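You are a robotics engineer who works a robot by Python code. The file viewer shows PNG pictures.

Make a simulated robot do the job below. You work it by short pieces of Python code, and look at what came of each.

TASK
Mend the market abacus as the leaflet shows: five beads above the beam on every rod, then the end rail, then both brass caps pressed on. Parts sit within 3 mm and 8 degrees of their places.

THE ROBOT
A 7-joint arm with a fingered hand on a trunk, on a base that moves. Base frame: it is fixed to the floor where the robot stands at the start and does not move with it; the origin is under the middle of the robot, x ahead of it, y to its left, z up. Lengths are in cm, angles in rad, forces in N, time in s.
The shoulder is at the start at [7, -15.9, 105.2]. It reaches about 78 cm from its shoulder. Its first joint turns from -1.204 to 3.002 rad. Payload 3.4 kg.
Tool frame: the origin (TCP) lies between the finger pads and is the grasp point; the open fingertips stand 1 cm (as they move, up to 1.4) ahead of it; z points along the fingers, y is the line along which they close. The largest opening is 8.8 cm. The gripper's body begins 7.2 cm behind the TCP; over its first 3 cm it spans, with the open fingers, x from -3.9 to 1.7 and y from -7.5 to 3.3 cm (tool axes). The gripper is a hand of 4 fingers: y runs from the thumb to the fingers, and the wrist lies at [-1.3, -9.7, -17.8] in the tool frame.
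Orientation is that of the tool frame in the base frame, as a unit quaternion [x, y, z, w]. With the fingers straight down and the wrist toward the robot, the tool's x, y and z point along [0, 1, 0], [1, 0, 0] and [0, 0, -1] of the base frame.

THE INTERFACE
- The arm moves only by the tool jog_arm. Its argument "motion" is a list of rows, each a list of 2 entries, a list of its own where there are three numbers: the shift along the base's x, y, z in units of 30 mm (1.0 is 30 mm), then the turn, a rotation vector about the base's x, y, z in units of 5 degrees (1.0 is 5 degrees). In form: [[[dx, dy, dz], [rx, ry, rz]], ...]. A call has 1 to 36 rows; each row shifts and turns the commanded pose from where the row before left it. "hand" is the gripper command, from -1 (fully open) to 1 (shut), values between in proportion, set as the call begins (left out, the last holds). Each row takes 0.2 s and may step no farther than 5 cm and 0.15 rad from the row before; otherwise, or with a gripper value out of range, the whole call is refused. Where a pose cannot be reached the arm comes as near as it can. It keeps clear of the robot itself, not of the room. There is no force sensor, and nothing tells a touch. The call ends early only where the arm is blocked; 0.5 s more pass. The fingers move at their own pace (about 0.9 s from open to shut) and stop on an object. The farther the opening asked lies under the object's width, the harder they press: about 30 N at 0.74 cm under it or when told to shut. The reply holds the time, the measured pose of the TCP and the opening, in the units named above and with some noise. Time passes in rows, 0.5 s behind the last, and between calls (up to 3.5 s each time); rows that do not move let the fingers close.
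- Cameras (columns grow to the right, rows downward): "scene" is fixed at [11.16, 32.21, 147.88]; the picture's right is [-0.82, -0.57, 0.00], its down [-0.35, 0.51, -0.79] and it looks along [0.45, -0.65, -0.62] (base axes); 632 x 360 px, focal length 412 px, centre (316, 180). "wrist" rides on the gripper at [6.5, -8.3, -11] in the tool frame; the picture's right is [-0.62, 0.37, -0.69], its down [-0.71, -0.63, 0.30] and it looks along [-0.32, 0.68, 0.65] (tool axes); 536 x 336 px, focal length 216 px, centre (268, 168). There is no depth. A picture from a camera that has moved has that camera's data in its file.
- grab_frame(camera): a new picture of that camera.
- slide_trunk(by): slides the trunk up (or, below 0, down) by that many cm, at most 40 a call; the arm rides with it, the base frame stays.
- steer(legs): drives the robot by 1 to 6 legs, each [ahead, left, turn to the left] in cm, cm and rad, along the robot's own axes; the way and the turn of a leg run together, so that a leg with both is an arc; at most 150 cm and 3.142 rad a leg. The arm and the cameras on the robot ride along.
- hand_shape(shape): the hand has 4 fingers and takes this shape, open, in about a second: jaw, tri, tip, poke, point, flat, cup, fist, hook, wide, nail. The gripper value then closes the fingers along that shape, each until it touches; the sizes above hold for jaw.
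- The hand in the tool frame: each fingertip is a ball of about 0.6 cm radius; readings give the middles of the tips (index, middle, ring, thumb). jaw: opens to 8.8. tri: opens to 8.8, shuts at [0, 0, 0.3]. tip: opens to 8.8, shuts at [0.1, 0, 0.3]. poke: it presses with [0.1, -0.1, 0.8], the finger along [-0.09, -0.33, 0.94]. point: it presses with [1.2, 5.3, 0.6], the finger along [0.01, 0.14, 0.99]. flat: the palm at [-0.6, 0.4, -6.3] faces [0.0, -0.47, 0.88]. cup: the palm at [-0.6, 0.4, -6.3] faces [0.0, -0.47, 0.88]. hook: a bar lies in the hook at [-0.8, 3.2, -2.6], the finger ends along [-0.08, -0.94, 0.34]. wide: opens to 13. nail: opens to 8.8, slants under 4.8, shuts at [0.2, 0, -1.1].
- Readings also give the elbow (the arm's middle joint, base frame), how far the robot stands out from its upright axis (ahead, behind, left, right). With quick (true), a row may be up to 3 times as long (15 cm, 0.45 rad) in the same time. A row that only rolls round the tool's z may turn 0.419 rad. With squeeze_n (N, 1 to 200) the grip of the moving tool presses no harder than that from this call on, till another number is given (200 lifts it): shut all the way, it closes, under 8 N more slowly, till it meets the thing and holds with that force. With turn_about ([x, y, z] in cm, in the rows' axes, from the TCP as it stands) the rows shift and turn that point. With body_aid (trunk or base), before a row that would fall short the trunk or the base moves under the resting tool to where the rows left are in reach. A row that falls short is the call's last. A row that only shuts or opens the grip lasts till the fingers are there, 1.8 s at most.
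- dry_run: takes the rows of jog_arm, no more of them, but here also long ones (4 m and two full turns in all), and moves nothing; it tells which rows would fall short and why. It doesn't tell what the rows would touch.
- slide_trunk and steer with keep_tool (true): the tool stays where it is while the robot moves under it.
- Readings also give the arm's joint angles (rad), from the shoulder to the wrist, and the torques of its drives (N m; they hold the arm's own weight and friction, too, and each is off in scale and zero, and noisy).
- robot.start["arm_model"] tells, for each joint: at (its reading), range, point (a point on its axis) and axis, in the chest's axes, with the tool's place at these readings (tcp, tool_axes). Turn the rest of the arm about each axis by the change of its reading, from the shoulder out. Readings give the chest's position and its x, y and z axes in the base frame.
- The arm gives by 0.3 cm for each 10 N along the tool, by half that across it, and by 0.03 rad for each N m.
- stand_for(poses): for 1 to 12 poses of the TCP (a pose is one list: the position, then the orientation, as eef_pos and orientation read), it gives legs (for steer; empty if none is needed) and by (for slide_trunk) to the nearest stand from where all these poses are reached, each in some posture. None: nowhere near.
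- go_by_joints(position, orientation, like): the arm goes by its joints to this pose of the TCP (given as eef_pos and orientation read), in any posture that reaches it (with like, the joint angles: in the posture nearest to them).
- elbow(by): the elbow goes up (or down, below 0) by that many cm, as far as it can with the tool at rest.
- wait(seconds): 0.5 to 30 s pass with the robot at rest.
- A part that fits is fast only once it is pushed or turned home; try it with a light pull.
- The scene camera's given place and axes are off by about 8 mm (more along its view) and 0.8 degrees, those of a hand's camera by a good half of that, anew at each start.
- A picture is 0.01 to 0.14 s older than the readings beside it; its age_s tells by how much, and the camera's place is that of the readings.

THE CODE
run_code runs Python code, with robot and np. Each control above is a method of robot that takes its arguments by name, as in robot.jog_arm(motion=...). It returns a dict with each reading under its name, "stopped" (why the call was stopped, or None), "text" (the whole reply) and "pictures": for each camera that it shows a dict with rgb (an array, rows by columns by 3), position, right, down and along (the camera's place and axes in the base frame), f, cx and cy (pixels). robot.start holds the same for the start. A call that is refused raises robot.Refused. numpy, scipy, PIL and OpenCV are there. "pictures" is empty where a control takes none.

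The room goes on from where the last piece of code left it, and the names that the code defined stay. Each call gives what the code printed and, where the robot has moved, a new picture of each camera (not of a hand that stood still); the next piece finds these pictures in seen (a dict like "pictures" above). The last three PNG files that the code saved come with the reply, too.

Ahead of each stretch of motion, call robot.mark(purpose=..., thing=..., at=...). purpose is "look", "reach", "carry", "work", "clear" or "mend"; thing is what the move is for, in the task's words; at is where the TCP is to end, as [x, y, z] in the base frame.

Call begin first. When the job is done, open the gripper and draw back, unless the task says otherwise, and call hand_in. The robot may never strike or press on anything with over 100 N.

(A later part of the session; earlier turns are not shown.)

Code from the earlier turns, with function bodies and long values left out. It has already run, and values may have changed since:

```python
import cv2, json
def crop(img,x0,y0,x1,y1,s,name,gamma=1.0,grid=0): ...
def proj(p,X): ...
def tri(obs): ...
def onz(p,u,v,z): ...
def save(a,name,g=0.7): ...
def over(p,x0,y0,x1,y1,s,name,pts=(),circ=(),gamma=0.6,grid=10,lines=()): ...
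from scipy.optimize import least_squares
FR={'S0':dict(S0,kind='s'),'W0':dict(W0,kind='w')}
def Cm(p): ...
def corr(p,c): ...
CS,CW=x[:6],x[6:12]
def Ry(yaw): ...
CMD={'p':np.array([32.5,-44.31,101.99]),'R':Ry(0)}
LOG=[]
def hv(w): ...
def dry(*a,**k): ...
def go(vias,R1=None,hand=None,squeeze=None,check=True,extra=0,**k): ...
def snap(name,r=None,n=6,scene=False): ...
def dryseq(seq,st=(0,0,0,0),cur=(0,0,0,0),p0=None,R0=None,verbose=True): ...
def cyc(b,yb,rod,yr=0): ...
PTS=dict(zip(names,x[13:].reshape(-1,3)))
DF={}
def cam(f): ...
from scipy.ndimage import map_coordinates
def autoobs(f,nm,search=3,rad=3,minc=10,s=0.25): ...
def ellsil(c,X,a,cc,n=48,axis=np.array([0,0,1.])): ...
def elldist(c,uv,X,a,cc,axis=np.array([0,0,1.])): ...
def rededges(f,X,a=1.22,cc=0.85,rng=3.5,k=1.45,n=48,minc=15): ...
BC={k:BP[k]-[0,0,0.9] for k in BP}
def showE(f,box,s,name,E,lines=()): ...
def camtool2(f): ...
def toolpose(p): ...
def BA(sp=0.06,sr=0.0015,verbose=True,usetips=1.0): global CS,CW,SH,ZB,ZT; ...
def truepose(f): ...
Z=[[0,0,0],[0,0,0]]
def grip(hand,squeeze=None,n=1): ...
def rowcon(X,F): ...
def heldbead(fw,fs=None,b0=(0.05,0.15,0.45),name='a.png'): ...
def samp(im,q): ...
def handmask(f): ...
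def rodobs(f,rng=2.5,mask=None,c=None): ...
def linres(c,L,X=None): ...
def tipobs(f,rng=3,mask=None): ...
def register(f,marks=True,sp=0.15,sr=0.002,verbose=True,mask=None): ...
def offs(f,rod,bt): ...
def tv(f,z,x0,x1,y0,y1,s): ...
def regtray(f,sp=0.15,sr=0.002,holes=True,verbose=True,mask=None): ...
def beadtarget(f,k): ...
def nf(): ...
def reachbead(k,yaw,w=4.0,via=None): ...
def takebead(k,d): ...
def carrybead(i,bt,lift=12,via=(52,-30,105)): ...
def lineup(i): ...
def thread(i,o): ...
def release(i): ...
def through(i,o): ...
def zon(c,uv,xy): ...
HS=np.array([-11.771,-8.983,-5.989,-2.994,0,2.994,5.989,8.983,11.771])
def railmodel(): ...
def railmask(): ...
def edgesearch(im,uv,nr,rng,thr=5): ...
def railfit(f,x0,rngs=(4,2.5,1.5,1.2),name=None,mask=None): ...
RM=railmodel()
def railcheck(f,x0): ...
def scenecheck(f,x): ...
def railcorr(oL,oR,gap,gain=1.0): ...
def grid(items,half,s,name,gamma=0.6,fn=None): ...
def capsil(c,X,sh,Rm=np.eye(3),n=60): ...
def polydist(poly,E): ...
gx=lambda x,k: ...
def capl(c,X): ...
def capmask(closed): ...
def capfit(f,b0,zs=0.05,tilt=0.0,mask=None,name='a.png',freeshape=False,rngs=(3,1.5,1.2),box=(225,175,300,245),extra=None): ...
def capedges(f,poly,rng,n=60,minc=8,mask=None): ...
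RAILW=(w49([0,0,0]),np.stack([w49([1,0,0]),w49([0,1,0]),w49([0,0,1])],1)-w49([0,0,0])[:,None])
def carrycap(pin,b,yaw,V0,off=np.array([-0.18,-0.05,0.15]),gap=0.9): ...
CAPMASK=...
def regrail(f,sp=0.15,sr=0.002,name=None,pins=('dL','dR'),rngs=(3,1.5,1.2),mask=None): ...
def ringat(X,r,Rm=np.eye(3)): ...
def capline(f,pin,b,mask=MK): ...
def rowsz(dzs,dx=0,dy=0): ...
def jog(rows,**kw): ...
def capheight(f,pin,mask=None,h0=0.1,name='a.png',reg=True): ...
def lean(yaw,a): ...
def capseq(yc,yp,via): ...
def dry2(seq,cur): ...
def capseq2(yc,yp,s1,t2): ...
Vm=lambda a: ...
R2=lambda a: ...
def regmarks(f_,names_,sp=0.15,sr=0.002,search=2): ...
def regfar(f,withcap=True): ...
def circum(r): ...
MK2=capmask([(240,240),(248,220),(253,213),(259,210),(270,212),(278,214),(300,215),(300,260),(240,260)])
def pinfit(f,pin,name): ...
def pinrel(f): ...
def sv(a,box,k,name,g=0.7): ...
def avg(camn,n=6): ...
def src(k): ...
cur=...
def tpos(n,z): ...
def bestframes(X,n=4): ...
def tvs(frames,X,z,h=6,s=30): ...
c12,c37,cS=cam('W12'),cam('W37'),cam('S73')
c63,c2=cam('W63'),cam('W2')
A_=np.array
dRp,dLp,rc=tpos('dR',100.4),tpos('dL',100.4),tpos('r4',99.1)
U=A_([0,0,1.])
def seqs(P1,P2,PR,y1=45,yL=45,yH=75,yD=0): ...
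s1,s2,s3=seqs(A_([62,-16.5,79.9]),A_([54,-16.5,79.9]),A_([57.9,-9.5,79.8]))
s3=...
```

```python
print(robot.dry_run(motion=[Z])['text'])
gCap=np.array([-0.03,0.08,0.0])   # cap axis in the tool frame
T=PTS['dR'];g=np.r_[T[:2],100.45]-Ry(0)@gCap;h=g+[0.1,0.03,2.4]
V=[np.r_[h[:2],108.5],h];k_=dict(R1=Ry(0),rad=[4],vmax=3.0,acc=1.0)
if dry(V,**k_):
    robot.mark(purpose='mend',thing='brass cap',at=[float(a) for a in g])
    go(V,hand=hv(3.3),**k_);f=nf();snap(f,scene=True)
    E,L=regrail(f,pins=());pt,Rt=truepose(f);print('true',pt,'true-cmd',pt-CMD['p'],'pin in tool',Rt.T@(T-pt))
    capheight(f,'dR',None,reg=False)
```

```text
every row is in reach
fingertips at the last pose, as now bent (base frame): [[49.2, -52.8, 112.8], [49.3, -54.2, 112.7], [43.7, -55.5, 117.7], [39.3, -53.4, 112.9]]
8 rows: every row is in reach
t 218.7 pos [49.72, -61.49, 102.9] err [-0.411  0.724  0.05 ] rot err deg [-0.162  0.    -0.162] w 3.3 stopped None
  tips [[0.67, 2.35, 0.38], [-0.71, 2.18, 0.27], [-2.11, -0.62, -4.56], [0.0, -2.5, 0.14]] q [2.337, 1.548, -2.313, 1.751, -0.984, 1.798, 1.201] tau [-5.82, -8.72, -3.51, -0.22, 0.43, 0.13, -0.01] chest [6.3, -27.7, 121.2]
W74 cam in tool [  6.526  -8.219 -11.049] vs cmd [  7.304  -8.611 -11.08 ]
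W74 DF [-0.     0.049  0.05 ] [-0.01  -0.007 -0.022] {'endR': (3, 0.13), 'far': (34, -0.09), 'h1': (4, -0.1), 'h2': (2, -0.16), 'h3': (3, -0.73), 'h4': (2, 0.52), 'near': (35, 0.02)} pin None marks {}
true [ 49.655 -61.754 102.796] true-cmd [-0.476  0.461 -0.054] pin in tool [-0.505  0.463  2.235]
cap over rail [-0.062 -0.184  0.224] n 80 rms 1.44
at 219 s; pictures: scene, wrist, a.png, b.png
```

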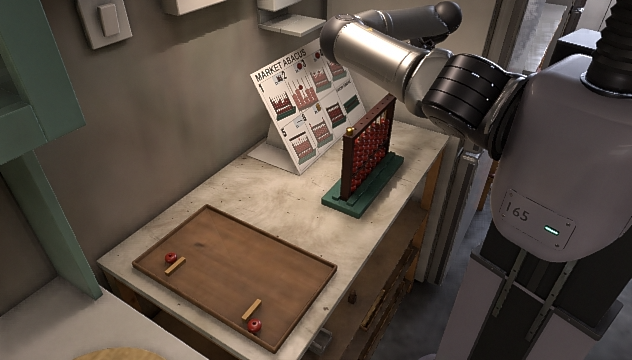

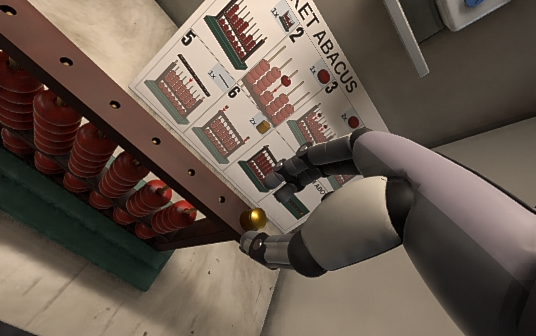

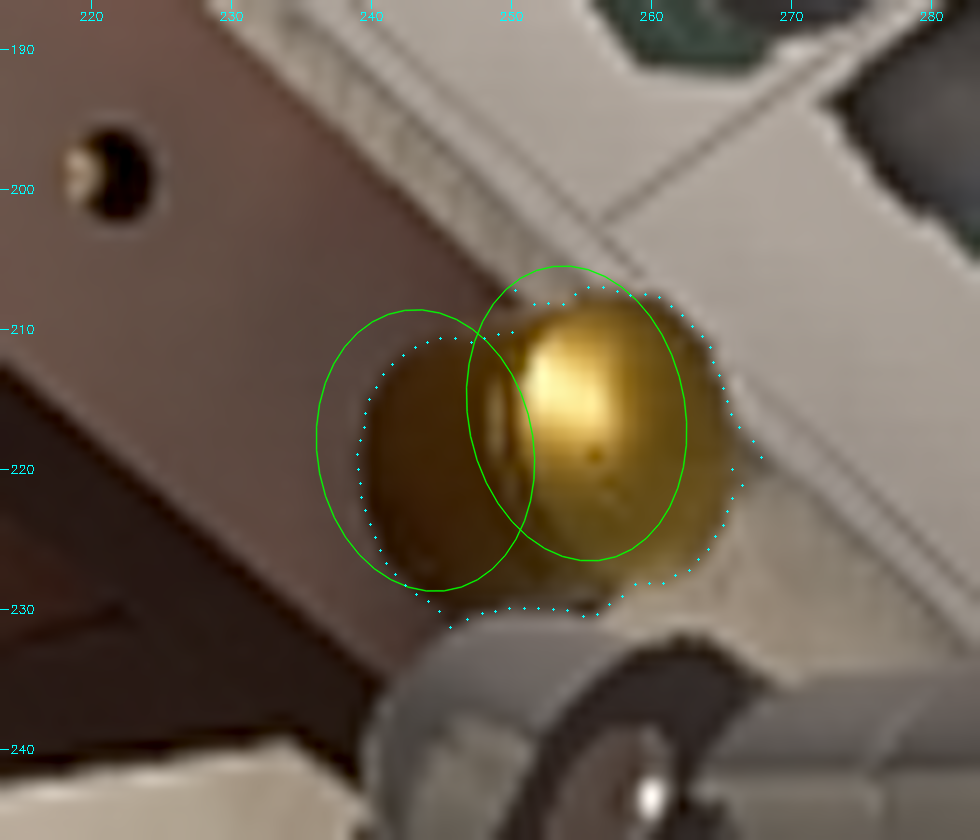

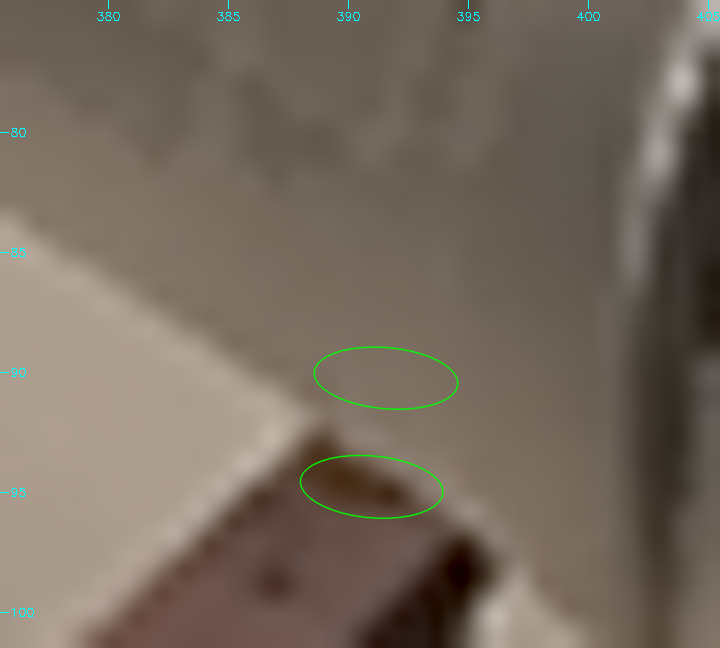

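```python
CMD['p']=CMD['p']+np.array([-0.412,0.753,-0.077])
def regrail2(f,mask=None,name=None,pins=()):
    """as regrail, with a search along the rail first"""
    m=capmask(CAPMASK) if mask is None else mask;im=np.asarray(FR[f]['rgb'],float);base=corr(FR[f],CW);C=Cm(base)
    keep=np.isin(RM[2],['h%d'%i for i in range(1,8)]);P3=RAILW[0]+RM[0][keep]@RAILW[1].T
    regrail(f,mask=m,pins=(),rngs=(3,));d0=DF[f].copy();best=None
    cen_=np.repeat(RAILW[0]+np.array([[HS[i],0,0] for i in range(1,8)])@RAILW[1].T,10,0)
    for s_ in np.arange(-0.5,0.51,0.02):
        d=d0.copy();d[:3]+=C.T@(RAILW[1][:,0]*s_);c=corr(base,d)
        ui=proj(c,cen_+(P3-cen_)*0.7);uo=proj(c,cen_+(P3-cen_)*1.35)
        ok=(uo[:,0]>3)&(uo[:,0]<532)&(uo[:,1]>3)&(uo[:,1]<332)&((P3-c['position'])@c['along']>3)
        ok&=m[np.clip(uo[:,1],0,335).astype(int),np.clip(uo[:,0],0,535).astype(int)]==0
        sc=np.abs(samp(im,ui[ok])-samp(im,uo[ok])).sum(1).mean()
        if best is None or sc>best[0]: best=(sc,s_,d)
    DF[f]=best[2];print('shift along the rail',round(best[1],2))
    E,L=regrail(f,mask=m,pins=pins,rngs=(1.2,1.2,1.2))
    return E,L
DF[f]=np.zeros(6);E,L=regrail2(f)
pt,Rt=truepose(f);print('true',pt,'true-cmd',pt-CMD['p'],'pin in tool',Rt.T@(T-pt))
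capheight(f,'dR',None,reg=False)
zc=(pt[2]+LOG[-1]['eef_pos'][2])/2-99.46
x_,X,_=capfit(f,[-0.7,0.45,zc],zs=0.001,name='b.png')
showE(f,(0,0,300,260),4,'c.png',[E])
```

```text
W74 DF [0.022 0.014 0.099] [-0.179 -0.088 -0.104] {'endR': (3, 0.16), 'far': (34, 0.02), 'near': (35, 0.01)} pin None marks {'t15': [1.5, -0.9]}
shift along the rail 0.32
W74 DF [-0.189 -0.126 -0.007] [-0.013 -0.003  0.01 ] {'endR': (1, -0.07), 'far': (34, -0.02), 'h1': (8, -0.14), 'h2': (10, 0.15), 'h3': (10, 0.01), 'h4': (6, -0.35), 'h5': (4, -0.25), 'h6': (3, -0.44), 'near': (33, 0.13)} pin None marks {}
true [ 49.658 -61.493 102.755] true-cmd [-0.062 -0.032 -0.018] pin in tool [-0.766  0.461  2.195]
cap over rail [-0.001  0.005  0.081] n 79 rms 1.26
W74 cap in tool [-0.806  0.516  3.367] tilt deg [0. 0.] shape [0.775 1.288 0.315] n 79 rms 1.36 world [ 50.163 -62.322  99.391]
at 219 s; pictures: a.png, b.png, c.png
```

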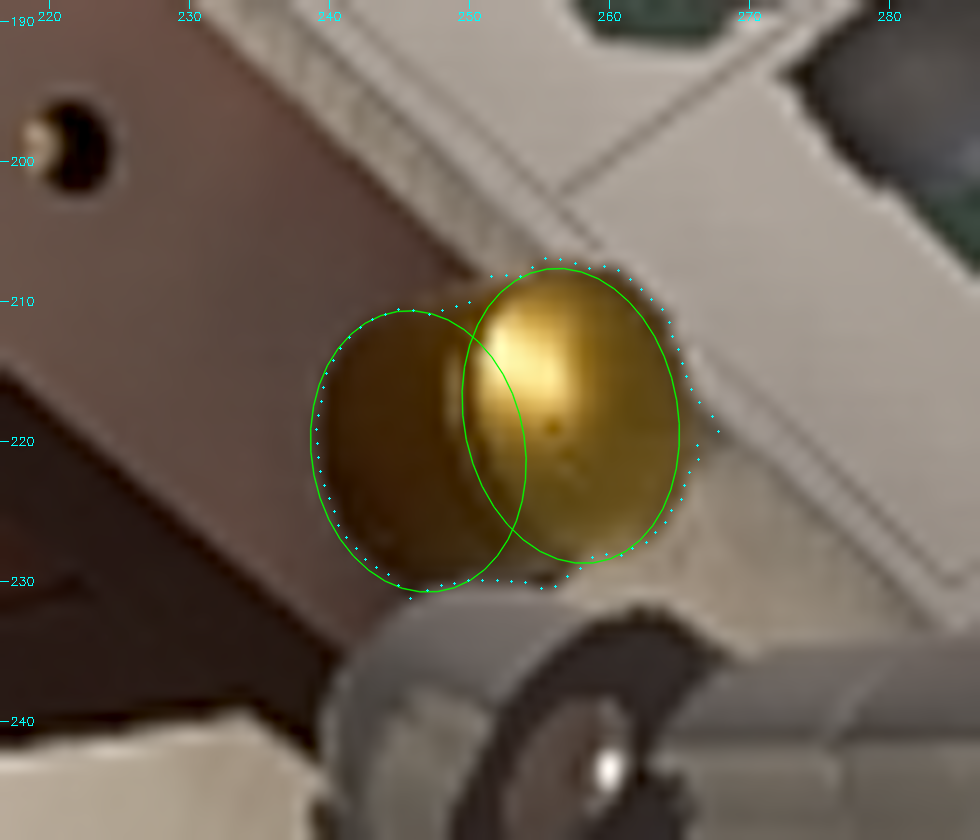

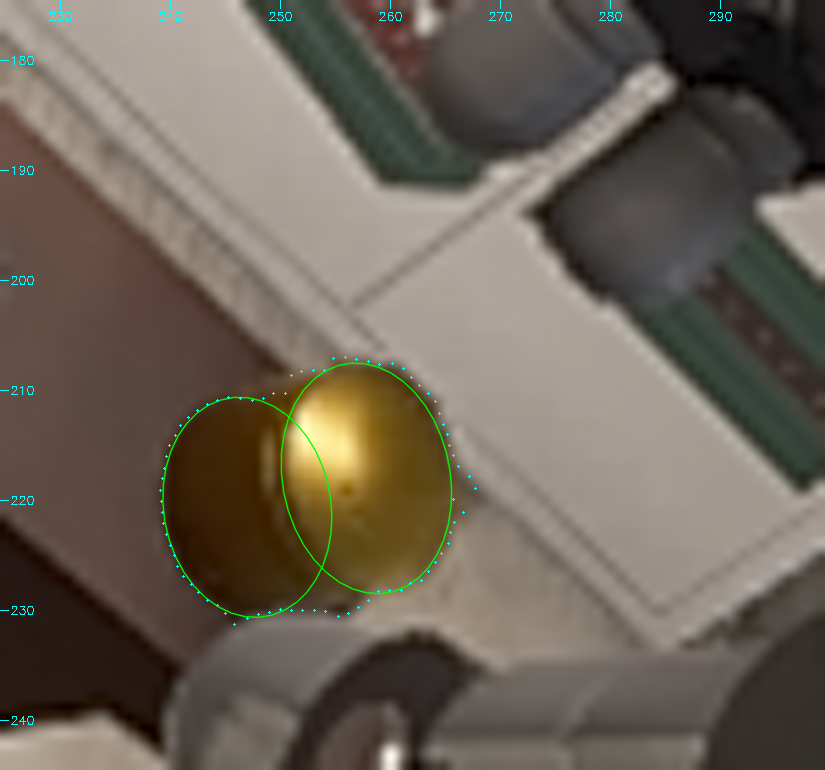

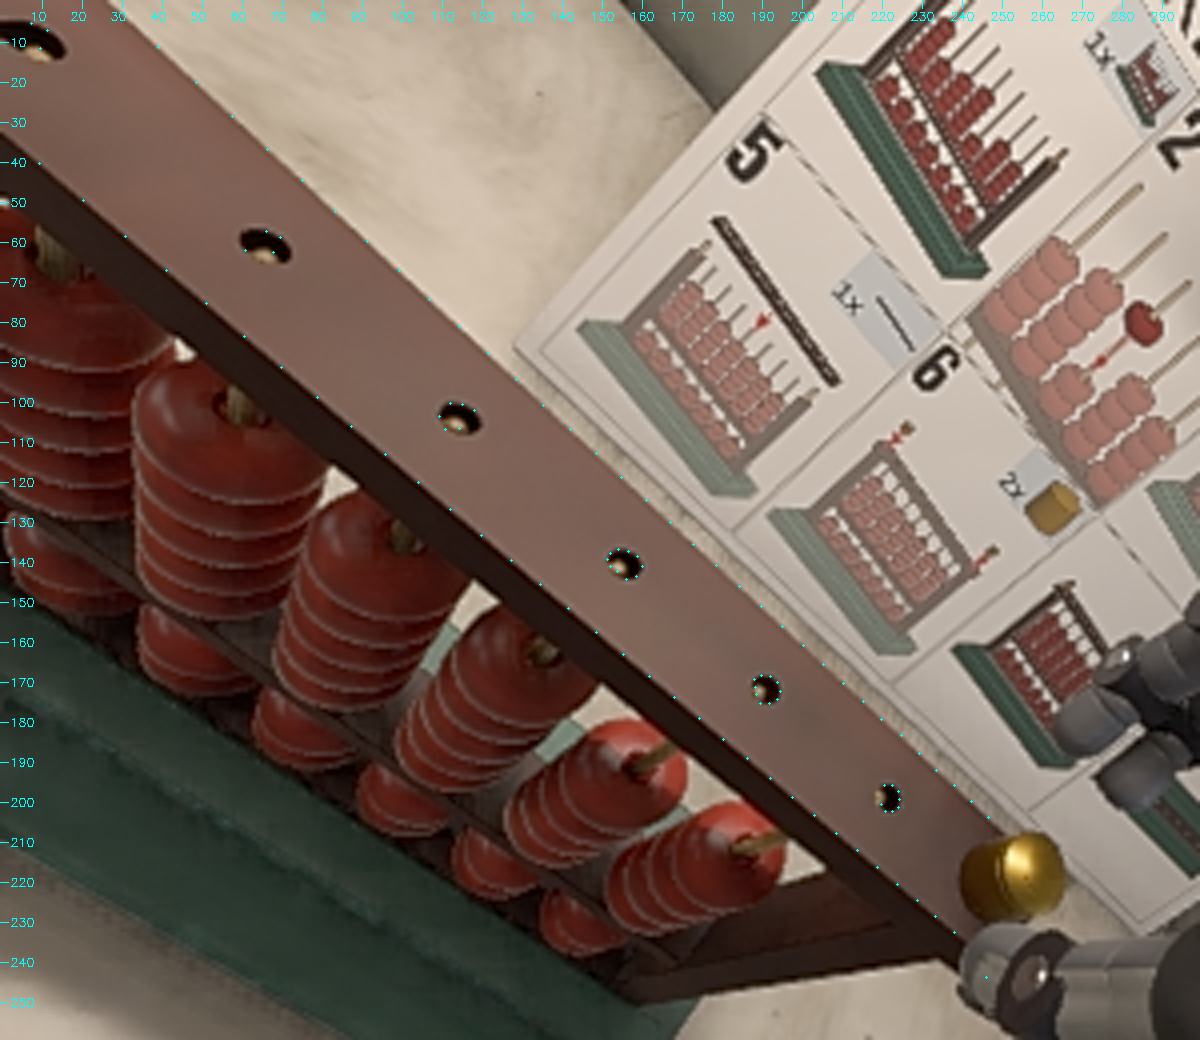

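```python
fcap=f
# leaflet plane from corners
c73=cam('W73');c74=cam('W74')
BL,e1=tri([(c73,(166,133.5)),(c74,(128.5,86)),(cS,(299.5,174.5))]);print(BL,e1)
TL=PTS['leafTL'];print(proj(c73,TL),proj(cS,TL))
BR,e2=tri([(c73,(282.5,239.5)),(c74,(283.5,233))]);print(BR,e2)
ex=(BR-BL);W_=np.linalg.norm(ex);ex/=W_;ey=TL-BL;ey-=ex*(ey@ex);H_=np.linalg.norm(ey);ey/=H_;print(W_,H_,ex,ey)
def rect(k,s=32):
    X,Y=np.meshgrid(np.arange(0,W_,1/s),np.arange(H_,0,-1/s));Pw=BL+X[...,None]*ex+Y[...,None]*ey
    uv=proj(cam(k),Pw).astype(np.float32)
    return cv2.remap(np.asarray(FR[k]['rgb']).astype(np.float32),uv[...,0],uv[...,1],cv2.INTER_CUBIC)
save(rect('W74'),'a.png',0.9);save(rect('W73'),'b.png',0.9);save(rect('S0'),'c.png',0.9)
```

```text
[ 66.054 -42.84   78.317] [array([-0.1, -0.4]), array([0.2, 0.4]), array([0.2, 0.1])]
[269.675  31.941] [249.741  74.275]
[ 66.969 -83.611  79.567] [array([-1.1, -0.3]), array([1.4, 0.3])]
40.80062814868286 30.090075989303593 [ 0.022 -0.999  0.031] [0.488 0.038 0.872]
at 219 s; pictures: a.png, b.png, c.png
```

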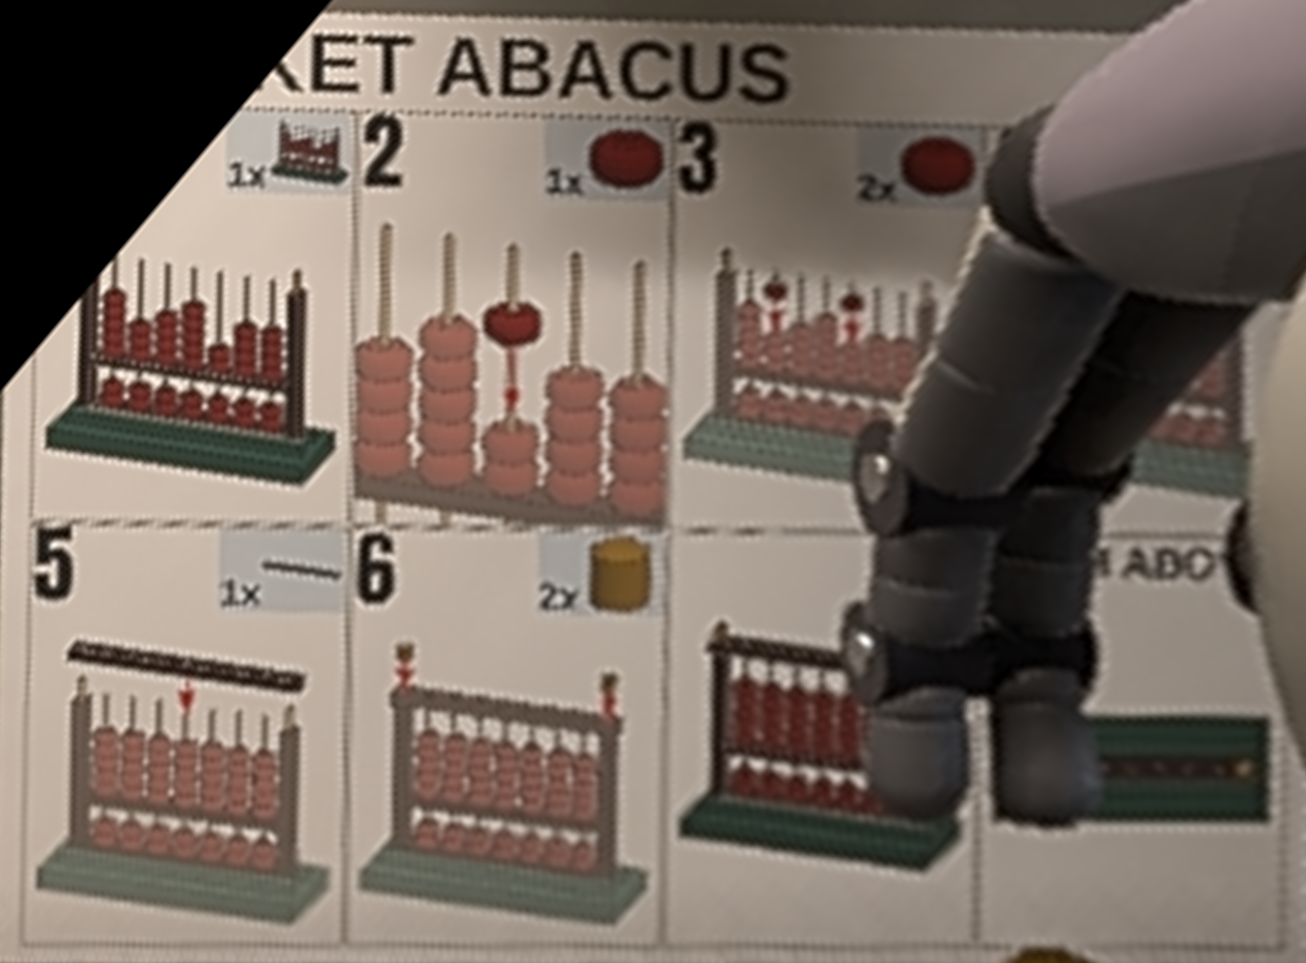

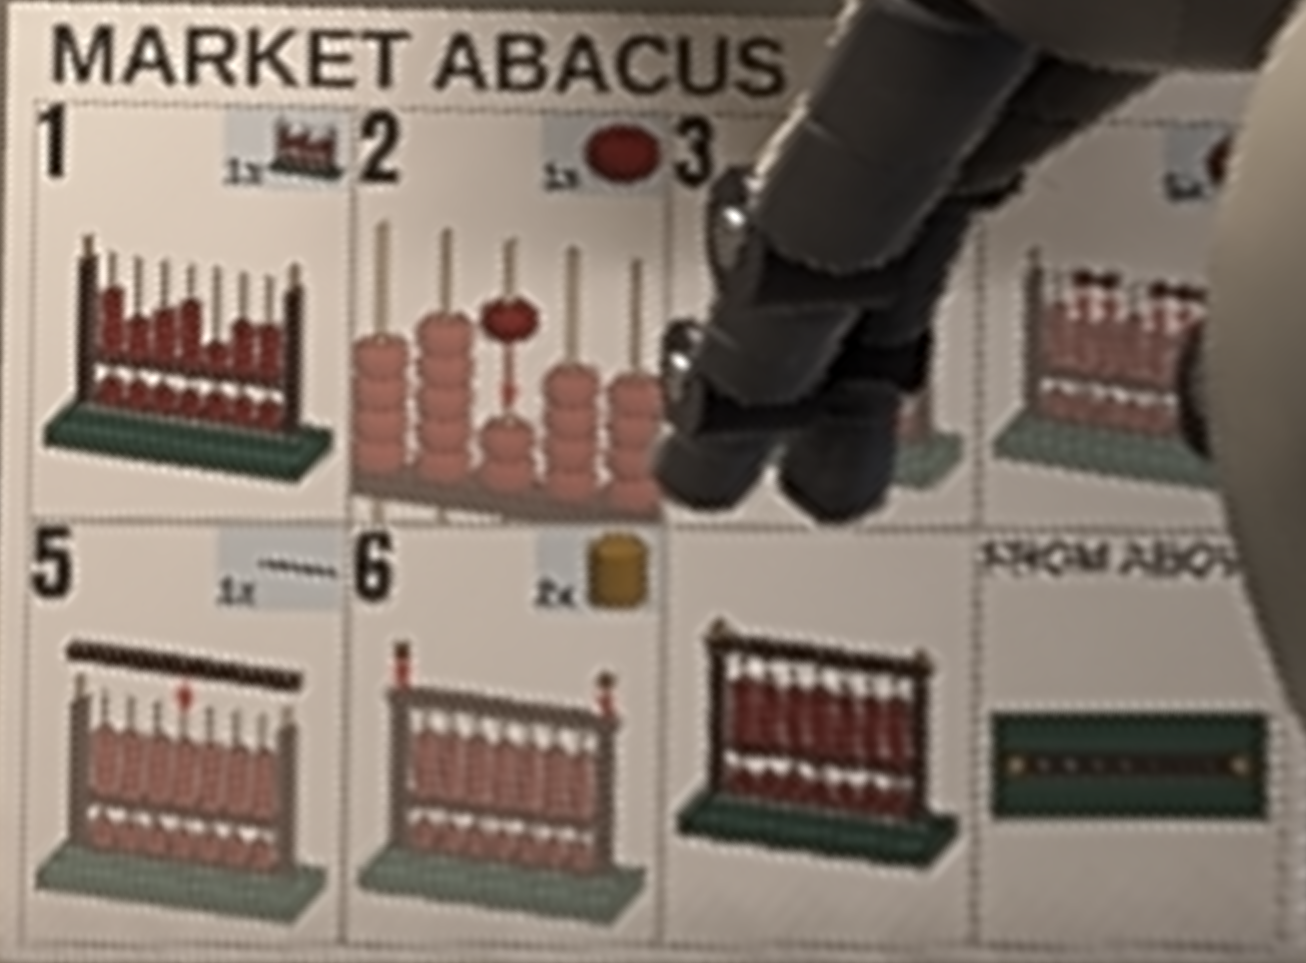

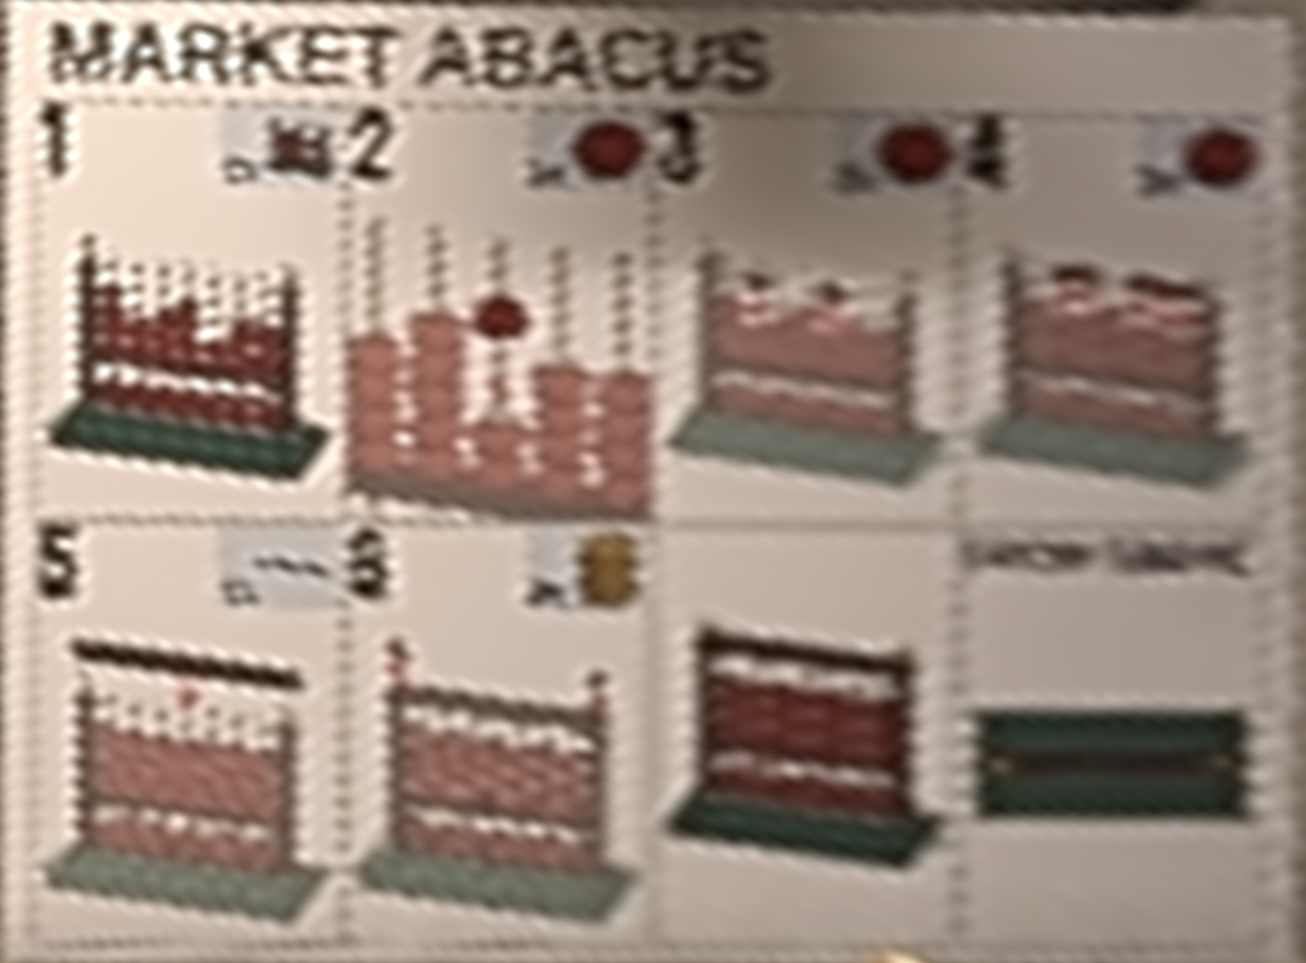

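```python
p=CMD['p'].copy();d=np.array([0.40,-0.75,-2.35])
go([p+[d[0],d[1],-1.2],p+d],vmax=1.0,acc=0.5,rad=0.8);f=nf();snap(f,scene=True)
E,L=regrail2(f);pt,Rt=truepose(f);pp=Rt.T@(PTS['dR']-pt);print('true',pt,'true-cmd',pt-CMD['p'],'pin in tool',pp)
if np.hypot(pp[0]+0.03,pp[1]-0.08)<0.17 and 100.3<pt[2]<100.6:
    grip(1,25);f2=nf();snap(f2,scene=True);DF[f2]=DF[f].copy();regrail2(f2);print(circum(LOG[-1]))
    crop(FR[f2]['rgb'],215,170,305,255,10,'a.png',0.6,5)
```

```text
t 220.1 pos [50.17, -62.27, 100.63] err [ 0.051 -0.059  0.207] rot err deg [-0.162  0.     0.   ] w 3.3 stopped None
  tips [[0.67, 2.35, 0.38], [-0.71, 2.18, 0.27], [-2.11, -0.62, -4.56], [0.0, -2.5, 0.14]] q [2.354, 1.58, -2.278, 1.703, -0.958, 1.745, 1.19] tau [-6.25, -8.25, -3.48, -0.1, 0.44, 0.15, 0.01] chest [6.3, -27.7, 121.2]
W75 cam in tool [  6.579  -8.28  -10.989] vs cmd [  6.551  -8.229 -11.177]
W75 DF [ 0.012 -0.043  0.062] [ 0.011  0.003 -0.021] {'far': (28, -0.02), 'near': (29, 0.03)} pin None marks {}
shift along the rail 0.24
W75 DF [-0.107 -0.193 -0.07 ] [ 0.    -0.033 -0.025] {'far': (28, -0.01), 'h1': (9, 0.08), 'h2': (10, 0.13), 'h3': (10, 0.27), 'h4': (9, 0.2), 'h5': (8, 0.11), 'near': (30, 0.18)} pin None marks {}
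true [ 50.055 -62.197 100.525] true-cmd [-0.064  0.014  0.102] pin in tool [-0.077  0.056 -0.039]
t 222.2 pos [50.35, -62.3, 100.5] err [ 0.231 -0.089  0.077] rot err deg [-0.324 -0.162  0.   ] w 0.52 stopped None
  tips [[0.56, 0.79, 0.38], [-0.68, 0.91, 0.42], [-2.06, -0.71, -5.17], [0.13, -1.05, 0.17]] q [2.354, 1.581, -2.276, 1.7, -0.953, 1.744, 1.19] tau [-7.03, -7.71, -3.71, 0.04, -0.3, 0.66, 0.17] chest [6.35, -27.73, 121.2]
W76 cam in tool [  6.627  -8.249 -11.151] vs cmd [  6.601  -8.049 -11.167]
W76 DF [-0.127  0.025 -0.   ] [ 0.023 -0.024 -0.006] {'endR': (3, 0.07), 'far': (24, -0.02), 'near': (17, 0.01)} pin None marks {'t14': [-1.0, -0.9], 't15': [2.2, 3.8]}
shift along the rail 0.08
W76 DF [-0.146 -0.014 -0.059] [-0.011 -0.026 -0.008] {'endR': (1, 0.05), 'far': (28, 0.02), 'h1': (9, 0.06), 'h2': (9, 0.22), 'h3': (10, 0.29), 'h4': (6, -0.01), 'h5': (7, -0.33), 'near': (29, 0.11)} pin None marks {}
(array([-0.144, -0.016]), np.float64(1.0698518842189022))
at 222 s; pictures: scene, wrist, a.png
```

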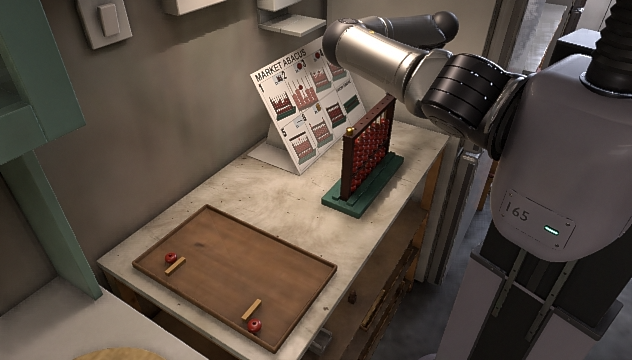

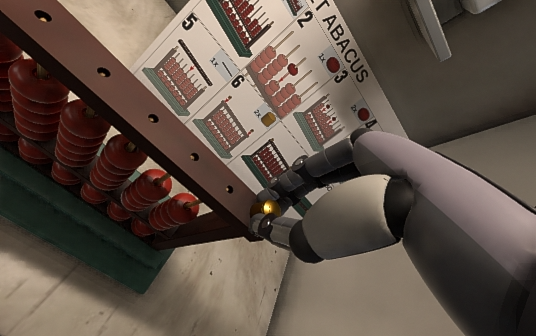

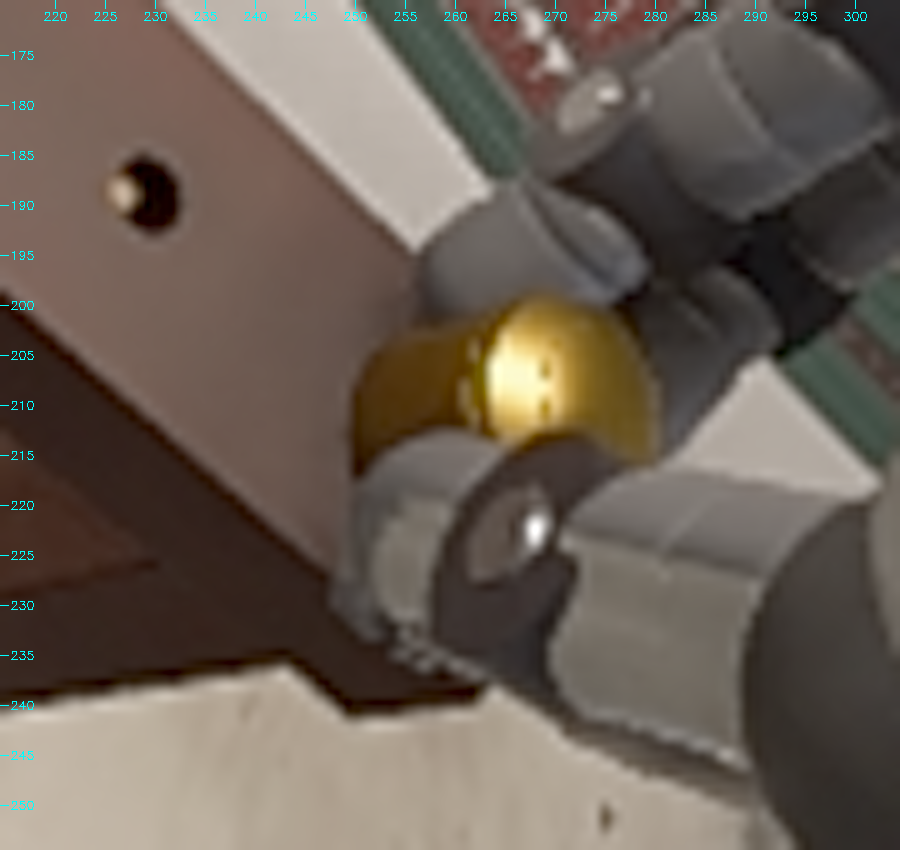

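```python
def shiftof(fa,fb,box):
    x0,y0,x1,y1=box;a=np.asarray(FR[fa]['rgb'],np.float32).mean(2);b=np.asarray(FR[fb]['rgb'],np.float32).mean(2)
    Yg,Xg=np.mgrid[y0:y1,x0:x1].astype(float);A=a[y0:y1,x0:x1]
    s=least_squares(lambda d:(map_coordinates(b,[Yg+d[1],Xg+d[0]],order=1)*d[2]+d[3]-A).ravel(),[0.05,0.05,1,0],loss='soft_l1',f_scale=5,diff_step=None,x_scale=[1,1,.1,10]);return s.x[:2].round(2)
BOX={'Lcap':(343,124,358,142),'Rtop':(378,99,394,112),'baseL':(319,196,362,220),'baseR':(392,150,406,168)}
def abmove(fb,fa='S73'): print('abacus shift px',{k:shiftof(fa,fb,b).tolist() for k,b in BOX.items()})
abmove('S75');abmove('S76')
robot.mark(purpose='mend',thing='brass cap',at=[float(a) for a in CMD['p']+[0,0,3]])
jog(rowsz([0.1,0.2,0.2,0.1],0.15,-0.03));f=nf();snap(f,scene=True);DF[f]=DF[f2].copy();regrail2(f);abmove('S'+f[1:])
pt,Rt=truepose(f);print('true',pt,'true-cmd',pt-CMD['p'],circum(LOG[-1]))
crop(FR[f]['rgb'],215,170,305,255,10,'a.png',0.6,5);
```

```text
abacus shift px {'Lcap': [0.0, 0.01], 'Rtop': [0.01, 0.05], 'baseL': [0.03, 0.01], 'baseR': [0.0, -0.02]}
abacus shift px {'Lcap': [0.03, 0.01], 'Rtop': [-0.01, 0.03], 'baseL': [0.02, 0.01], 'baseR': [0.04, 0.04]}
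t 223.4 pos [50.2, -62.27, 101.19] err [-0.069 -0.029  0.167] rot err deg [-0.243  0.081 -0.162] w 0.37 stopped None
  tips [[0.79, 0.13, 0.16], [-0.64, 1.08, 0.41], [-2.08, -0.47, -5.51], [0.08, -0.86, 0.18]] q [2.344, 1.58, -2.281, 1.7, -0.958, 1.756, 1.204] tau [-8.57, -8.62, -4.68, -0.84, 1.09, -0.31, -0.04] chest [6.18, -27.57, 121.21]
W77 cam in tool [  6.76   -8.375 -11.037] vs cmd [  6.801  -8.409 -11.187]
W77 DF [ 0.116 -0.041  0.033] [-0.092 -0.061 -0.23 ] {'far': (19, 0.06), 'near': (1, -0.76)} pin None marks {'t14': [0.9, -2.2]}
shift along the rail 0.12
W77 DF [ 0.003 -0.095  0.063] [-0.007 -0.017 -0.01 ] {'endR': (3, 0.04), 'far': (29, -0.03), 'h1': (9, 0.11), 'h2': (10, 0.18), 'h3': (10, 0.23), 'h4': (10, 0.37), 'h5': (9, 0.17), 'near': (31, 0.1)} pin None marks {}
abacus shift px {'Lcap': [0.0, -0.0], 'Rtop': [-0.02, 0.04], 'baseL': [0.04, 0.02], 'baseR': [0.03, 0.07]}
true [ 50.076 -62.169 101.087] true-cmd [-0.193  0.072  0.064] (array([-0.245,  0.123]), np.float64(1.035311994776855))
at 223 s; pictures: scene, wrist, a.png
```

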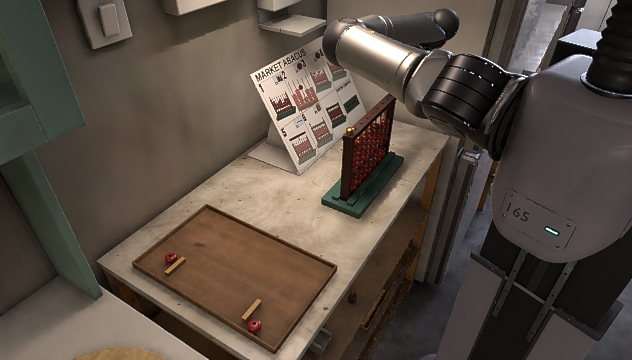

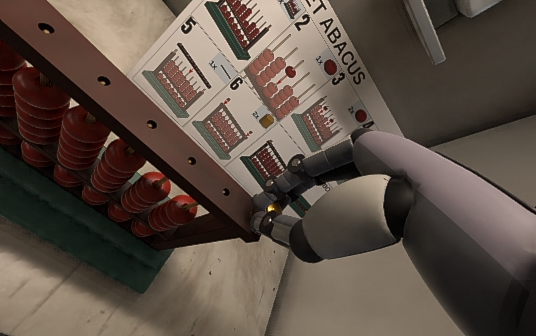

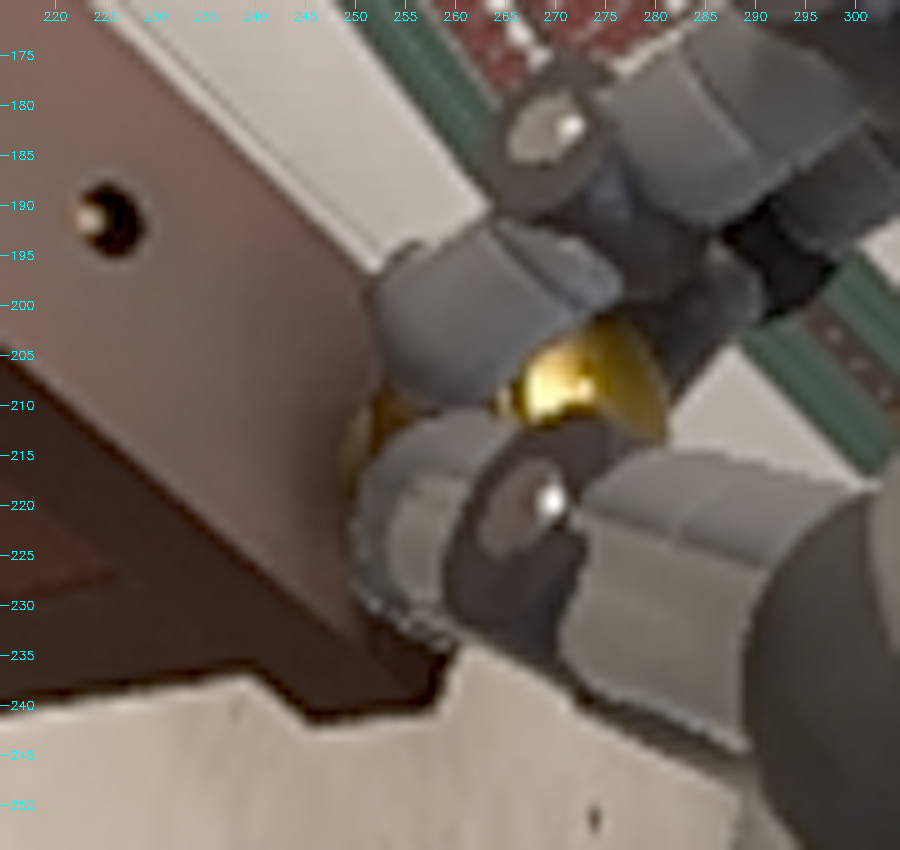

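```python
jog([Z,Z]+rowsz([-0.08,-0.07],-0.17,-0.08),hand=hv(2.6),squeeze_n=8);f=nf();snap(f);DF[f]=DF[f2].copy();regrail2(f)
pt,Rt=truepose(f);print('true',pt,'true-cmd',pt-CMD['p'],'pin in tool',Rt.T@(PTS['dR']-pt))
MK3=capmask([(240,245),(246,228),(252,222),(262,220),(280,222),(300,222),(300,260),(240,260)])
capheight(f,'dR',MK3,h0=0.4,reg=False)
```

```text
t 225.5 pos [50.01, -62.31, 101.06] err [-0.089  0.011  0.187] rot err deg [-0.162  0.     0.   ] w 2.6 stopped None
  tips [[0.74, 1.87, 0.49], [-0.69, 1.97, 0.3], [-2.04, -0.62, -4.66], [-0.03, -1.9, 0.19]] q [2.342, 1.585, -2.281, 1.7, -0.955, 1.759, 1.201] tau [-6.48, -7.88, -3.5, -0.07, 0.5, 0.26, -0.01] chest [6.3, -27.61, 121.13]
W78 cam in tool [  6.719  -8.17  -11.019] vs cmd [  6.761  -8.259 -11.187]
W78 DF [0.054 0.074 0.156] [-0.024  0.076  0.045] {'far': (28, 0.01), 'near': (23, 0.03)} pin None marks {'t14': [-0.3, 0.0]}
shift along the rail 0.18
W78 DF [ 0.016 -0.057 -0.004] [-0.159  0.003 -0.028] {'far': (30, -0.02), 'h1': (9, 0.1), 'h2': (10, 0.09), 'h3': (10, 0.33), 'h4': (10, 0.15), 'h5': (8, 0.03), 'near': (30, 0.22)} pin None marks {'t14': [-1.2, -0.4]}
true [ 49.974 -62.327 100.982] true-cmd [-0.125 -0.006  0.109] pin in tool [0.056 0.139 0.417]
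cap over rail [0.    0.01  0.214] n 64 rms 1.2
at 225 s; pictures: scene, wrist, a.png
```

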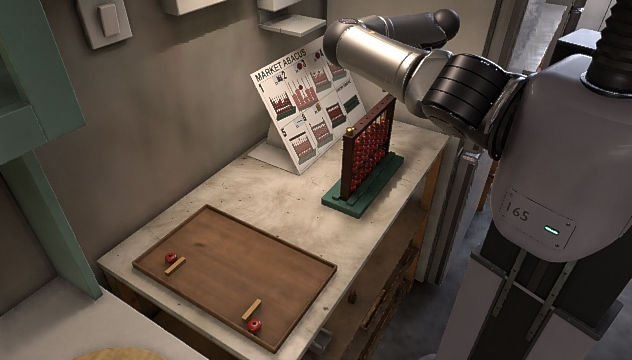

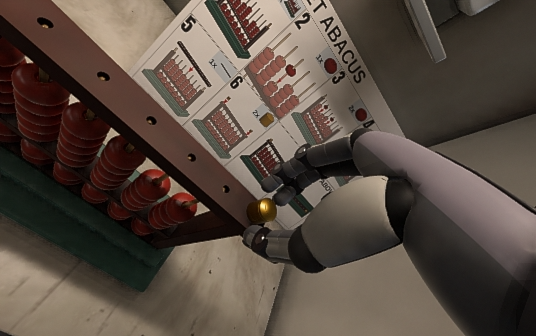

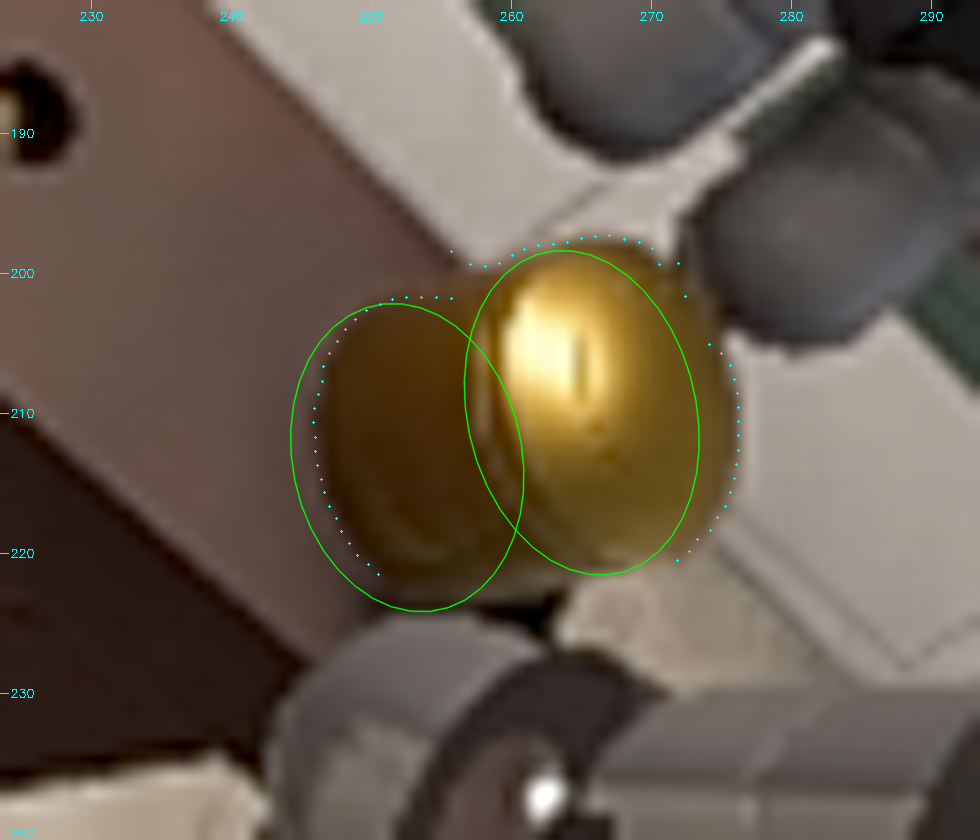

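```python
jog(rowsz([-0.14,-0.13],0.0,0.03));grip(1,8);print(circum(LOG[-1]))
tp=np.array(LOG[-1]['fingertips'])
if abs(tp[0,1]-tp[1,1])<0.35:
    jog(rowsz([0.25,0.4,0.6,0.7,0.5]));print(circum(LOG[-1]))
f=nf();snap(f);DF[f]=DF[f2].copy();regrail2(f)
xcR,X,_=capfit(f,[0.0,0.15,1.13],zs=0.001,mask=MK2,name='a.png')
```

```text
t 226.3 pos [50.14, -62.44, 100.7] err [ 0.041 -0.149  0.097] rot err deg [-0.243  0.081  0.   ] w 2.6 stopped None
  tips [[0.74, 1.87, 0.49], [-0.69, 1.97, 0.3], [-2.04, -0.62, -4.66], [-0.03, -1.9, 0.19]] q [2.346, 1.587, -2.276, 1.698, -0.953, 1.752, 1.196] tau [-6.29, -8.22, -3.44, -0.34, 0.47, 0.15, 0.0] chest [6.3, -27.62, 121.13]
t 228.0 pos [50.18, -62.4, 100.67] err [ 0.081 -0.109  0.067] rot err deg [-0.162  0.     0.   ] w 0.9 stopped None
  tips [[0.76, 0.9, 0.39], [-0.76, 0.95, 0.29], [-2.03, -0.6, -5.14], [-0.04, -1.11, 0.22]] q [2.346, 1.585, -2.276, 1.7, -0.955, 1.752, 1.194] tau [-7.19, -7.65, -4.0, 0.34, 0.1, 0.09, 0.04] chest [6.2, -27.64, 121.26]
(array([-0.029,  0.05 ]), np.float64(1.1597969908204573))
t 229.7 pos [50.25, -62.4, 103.19] err [ 0.151 -0.109  0.137] rot err deg [-0.243  0.081 -0.162] w 0.88 stopped None
  tips [[0.7, 0.88, 0.29], [-0.76, 0.95, 0.29], [-2.12, -0.31, -5.56], [-0.07, -1.13, 0.14]] q [2.299, 1.585, -2.302, 1.698, -0.956, 1.81, 1.239] tau [-7.37, -8.84, -3.77, 0.11, 0.37, 0.31, -0.02] chest [6.16, -27.75, 121.28]
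(array([-0.073,  0.024]), np.float64(1.1535409853037335))
W79 cam in tool [  6.69   -8.225 -10.987] vs cmd [  6.651  -8.039 -11.107]
W79 DF [-0.11   0.192  0.023] [0.093 0.073 0.048] {'endR': (5, -0.14), 'far': (35, -0.06), 'near': (33, 0.05)} pin None marks {'t14': [-2.4, 1.4]}
shift along the rail 0.08
W79 DF [-0.083  0.119 -0.068] [-0.031 -0.038 -0.019] {'endR': (5, 0.01), 'far': (35, -0.07), 'h1': (9, 0.05), 'h2': (8, 0.13), 'h3': (10, 0.18), 'h4': (8, -0.19), 'h5': (6, -0.25), 'near': (32, 0.16)} pin None marks {}
W79 cap in tool [-0.075  0.127  1.13 ] tilt deg [ 0. -0.] shape [0.775 1.288 0.315] n 44 rms 2.06 world [ 50.156 -62.512 101.881]
at 230 s; pictures: scene, wrist, a.png
```

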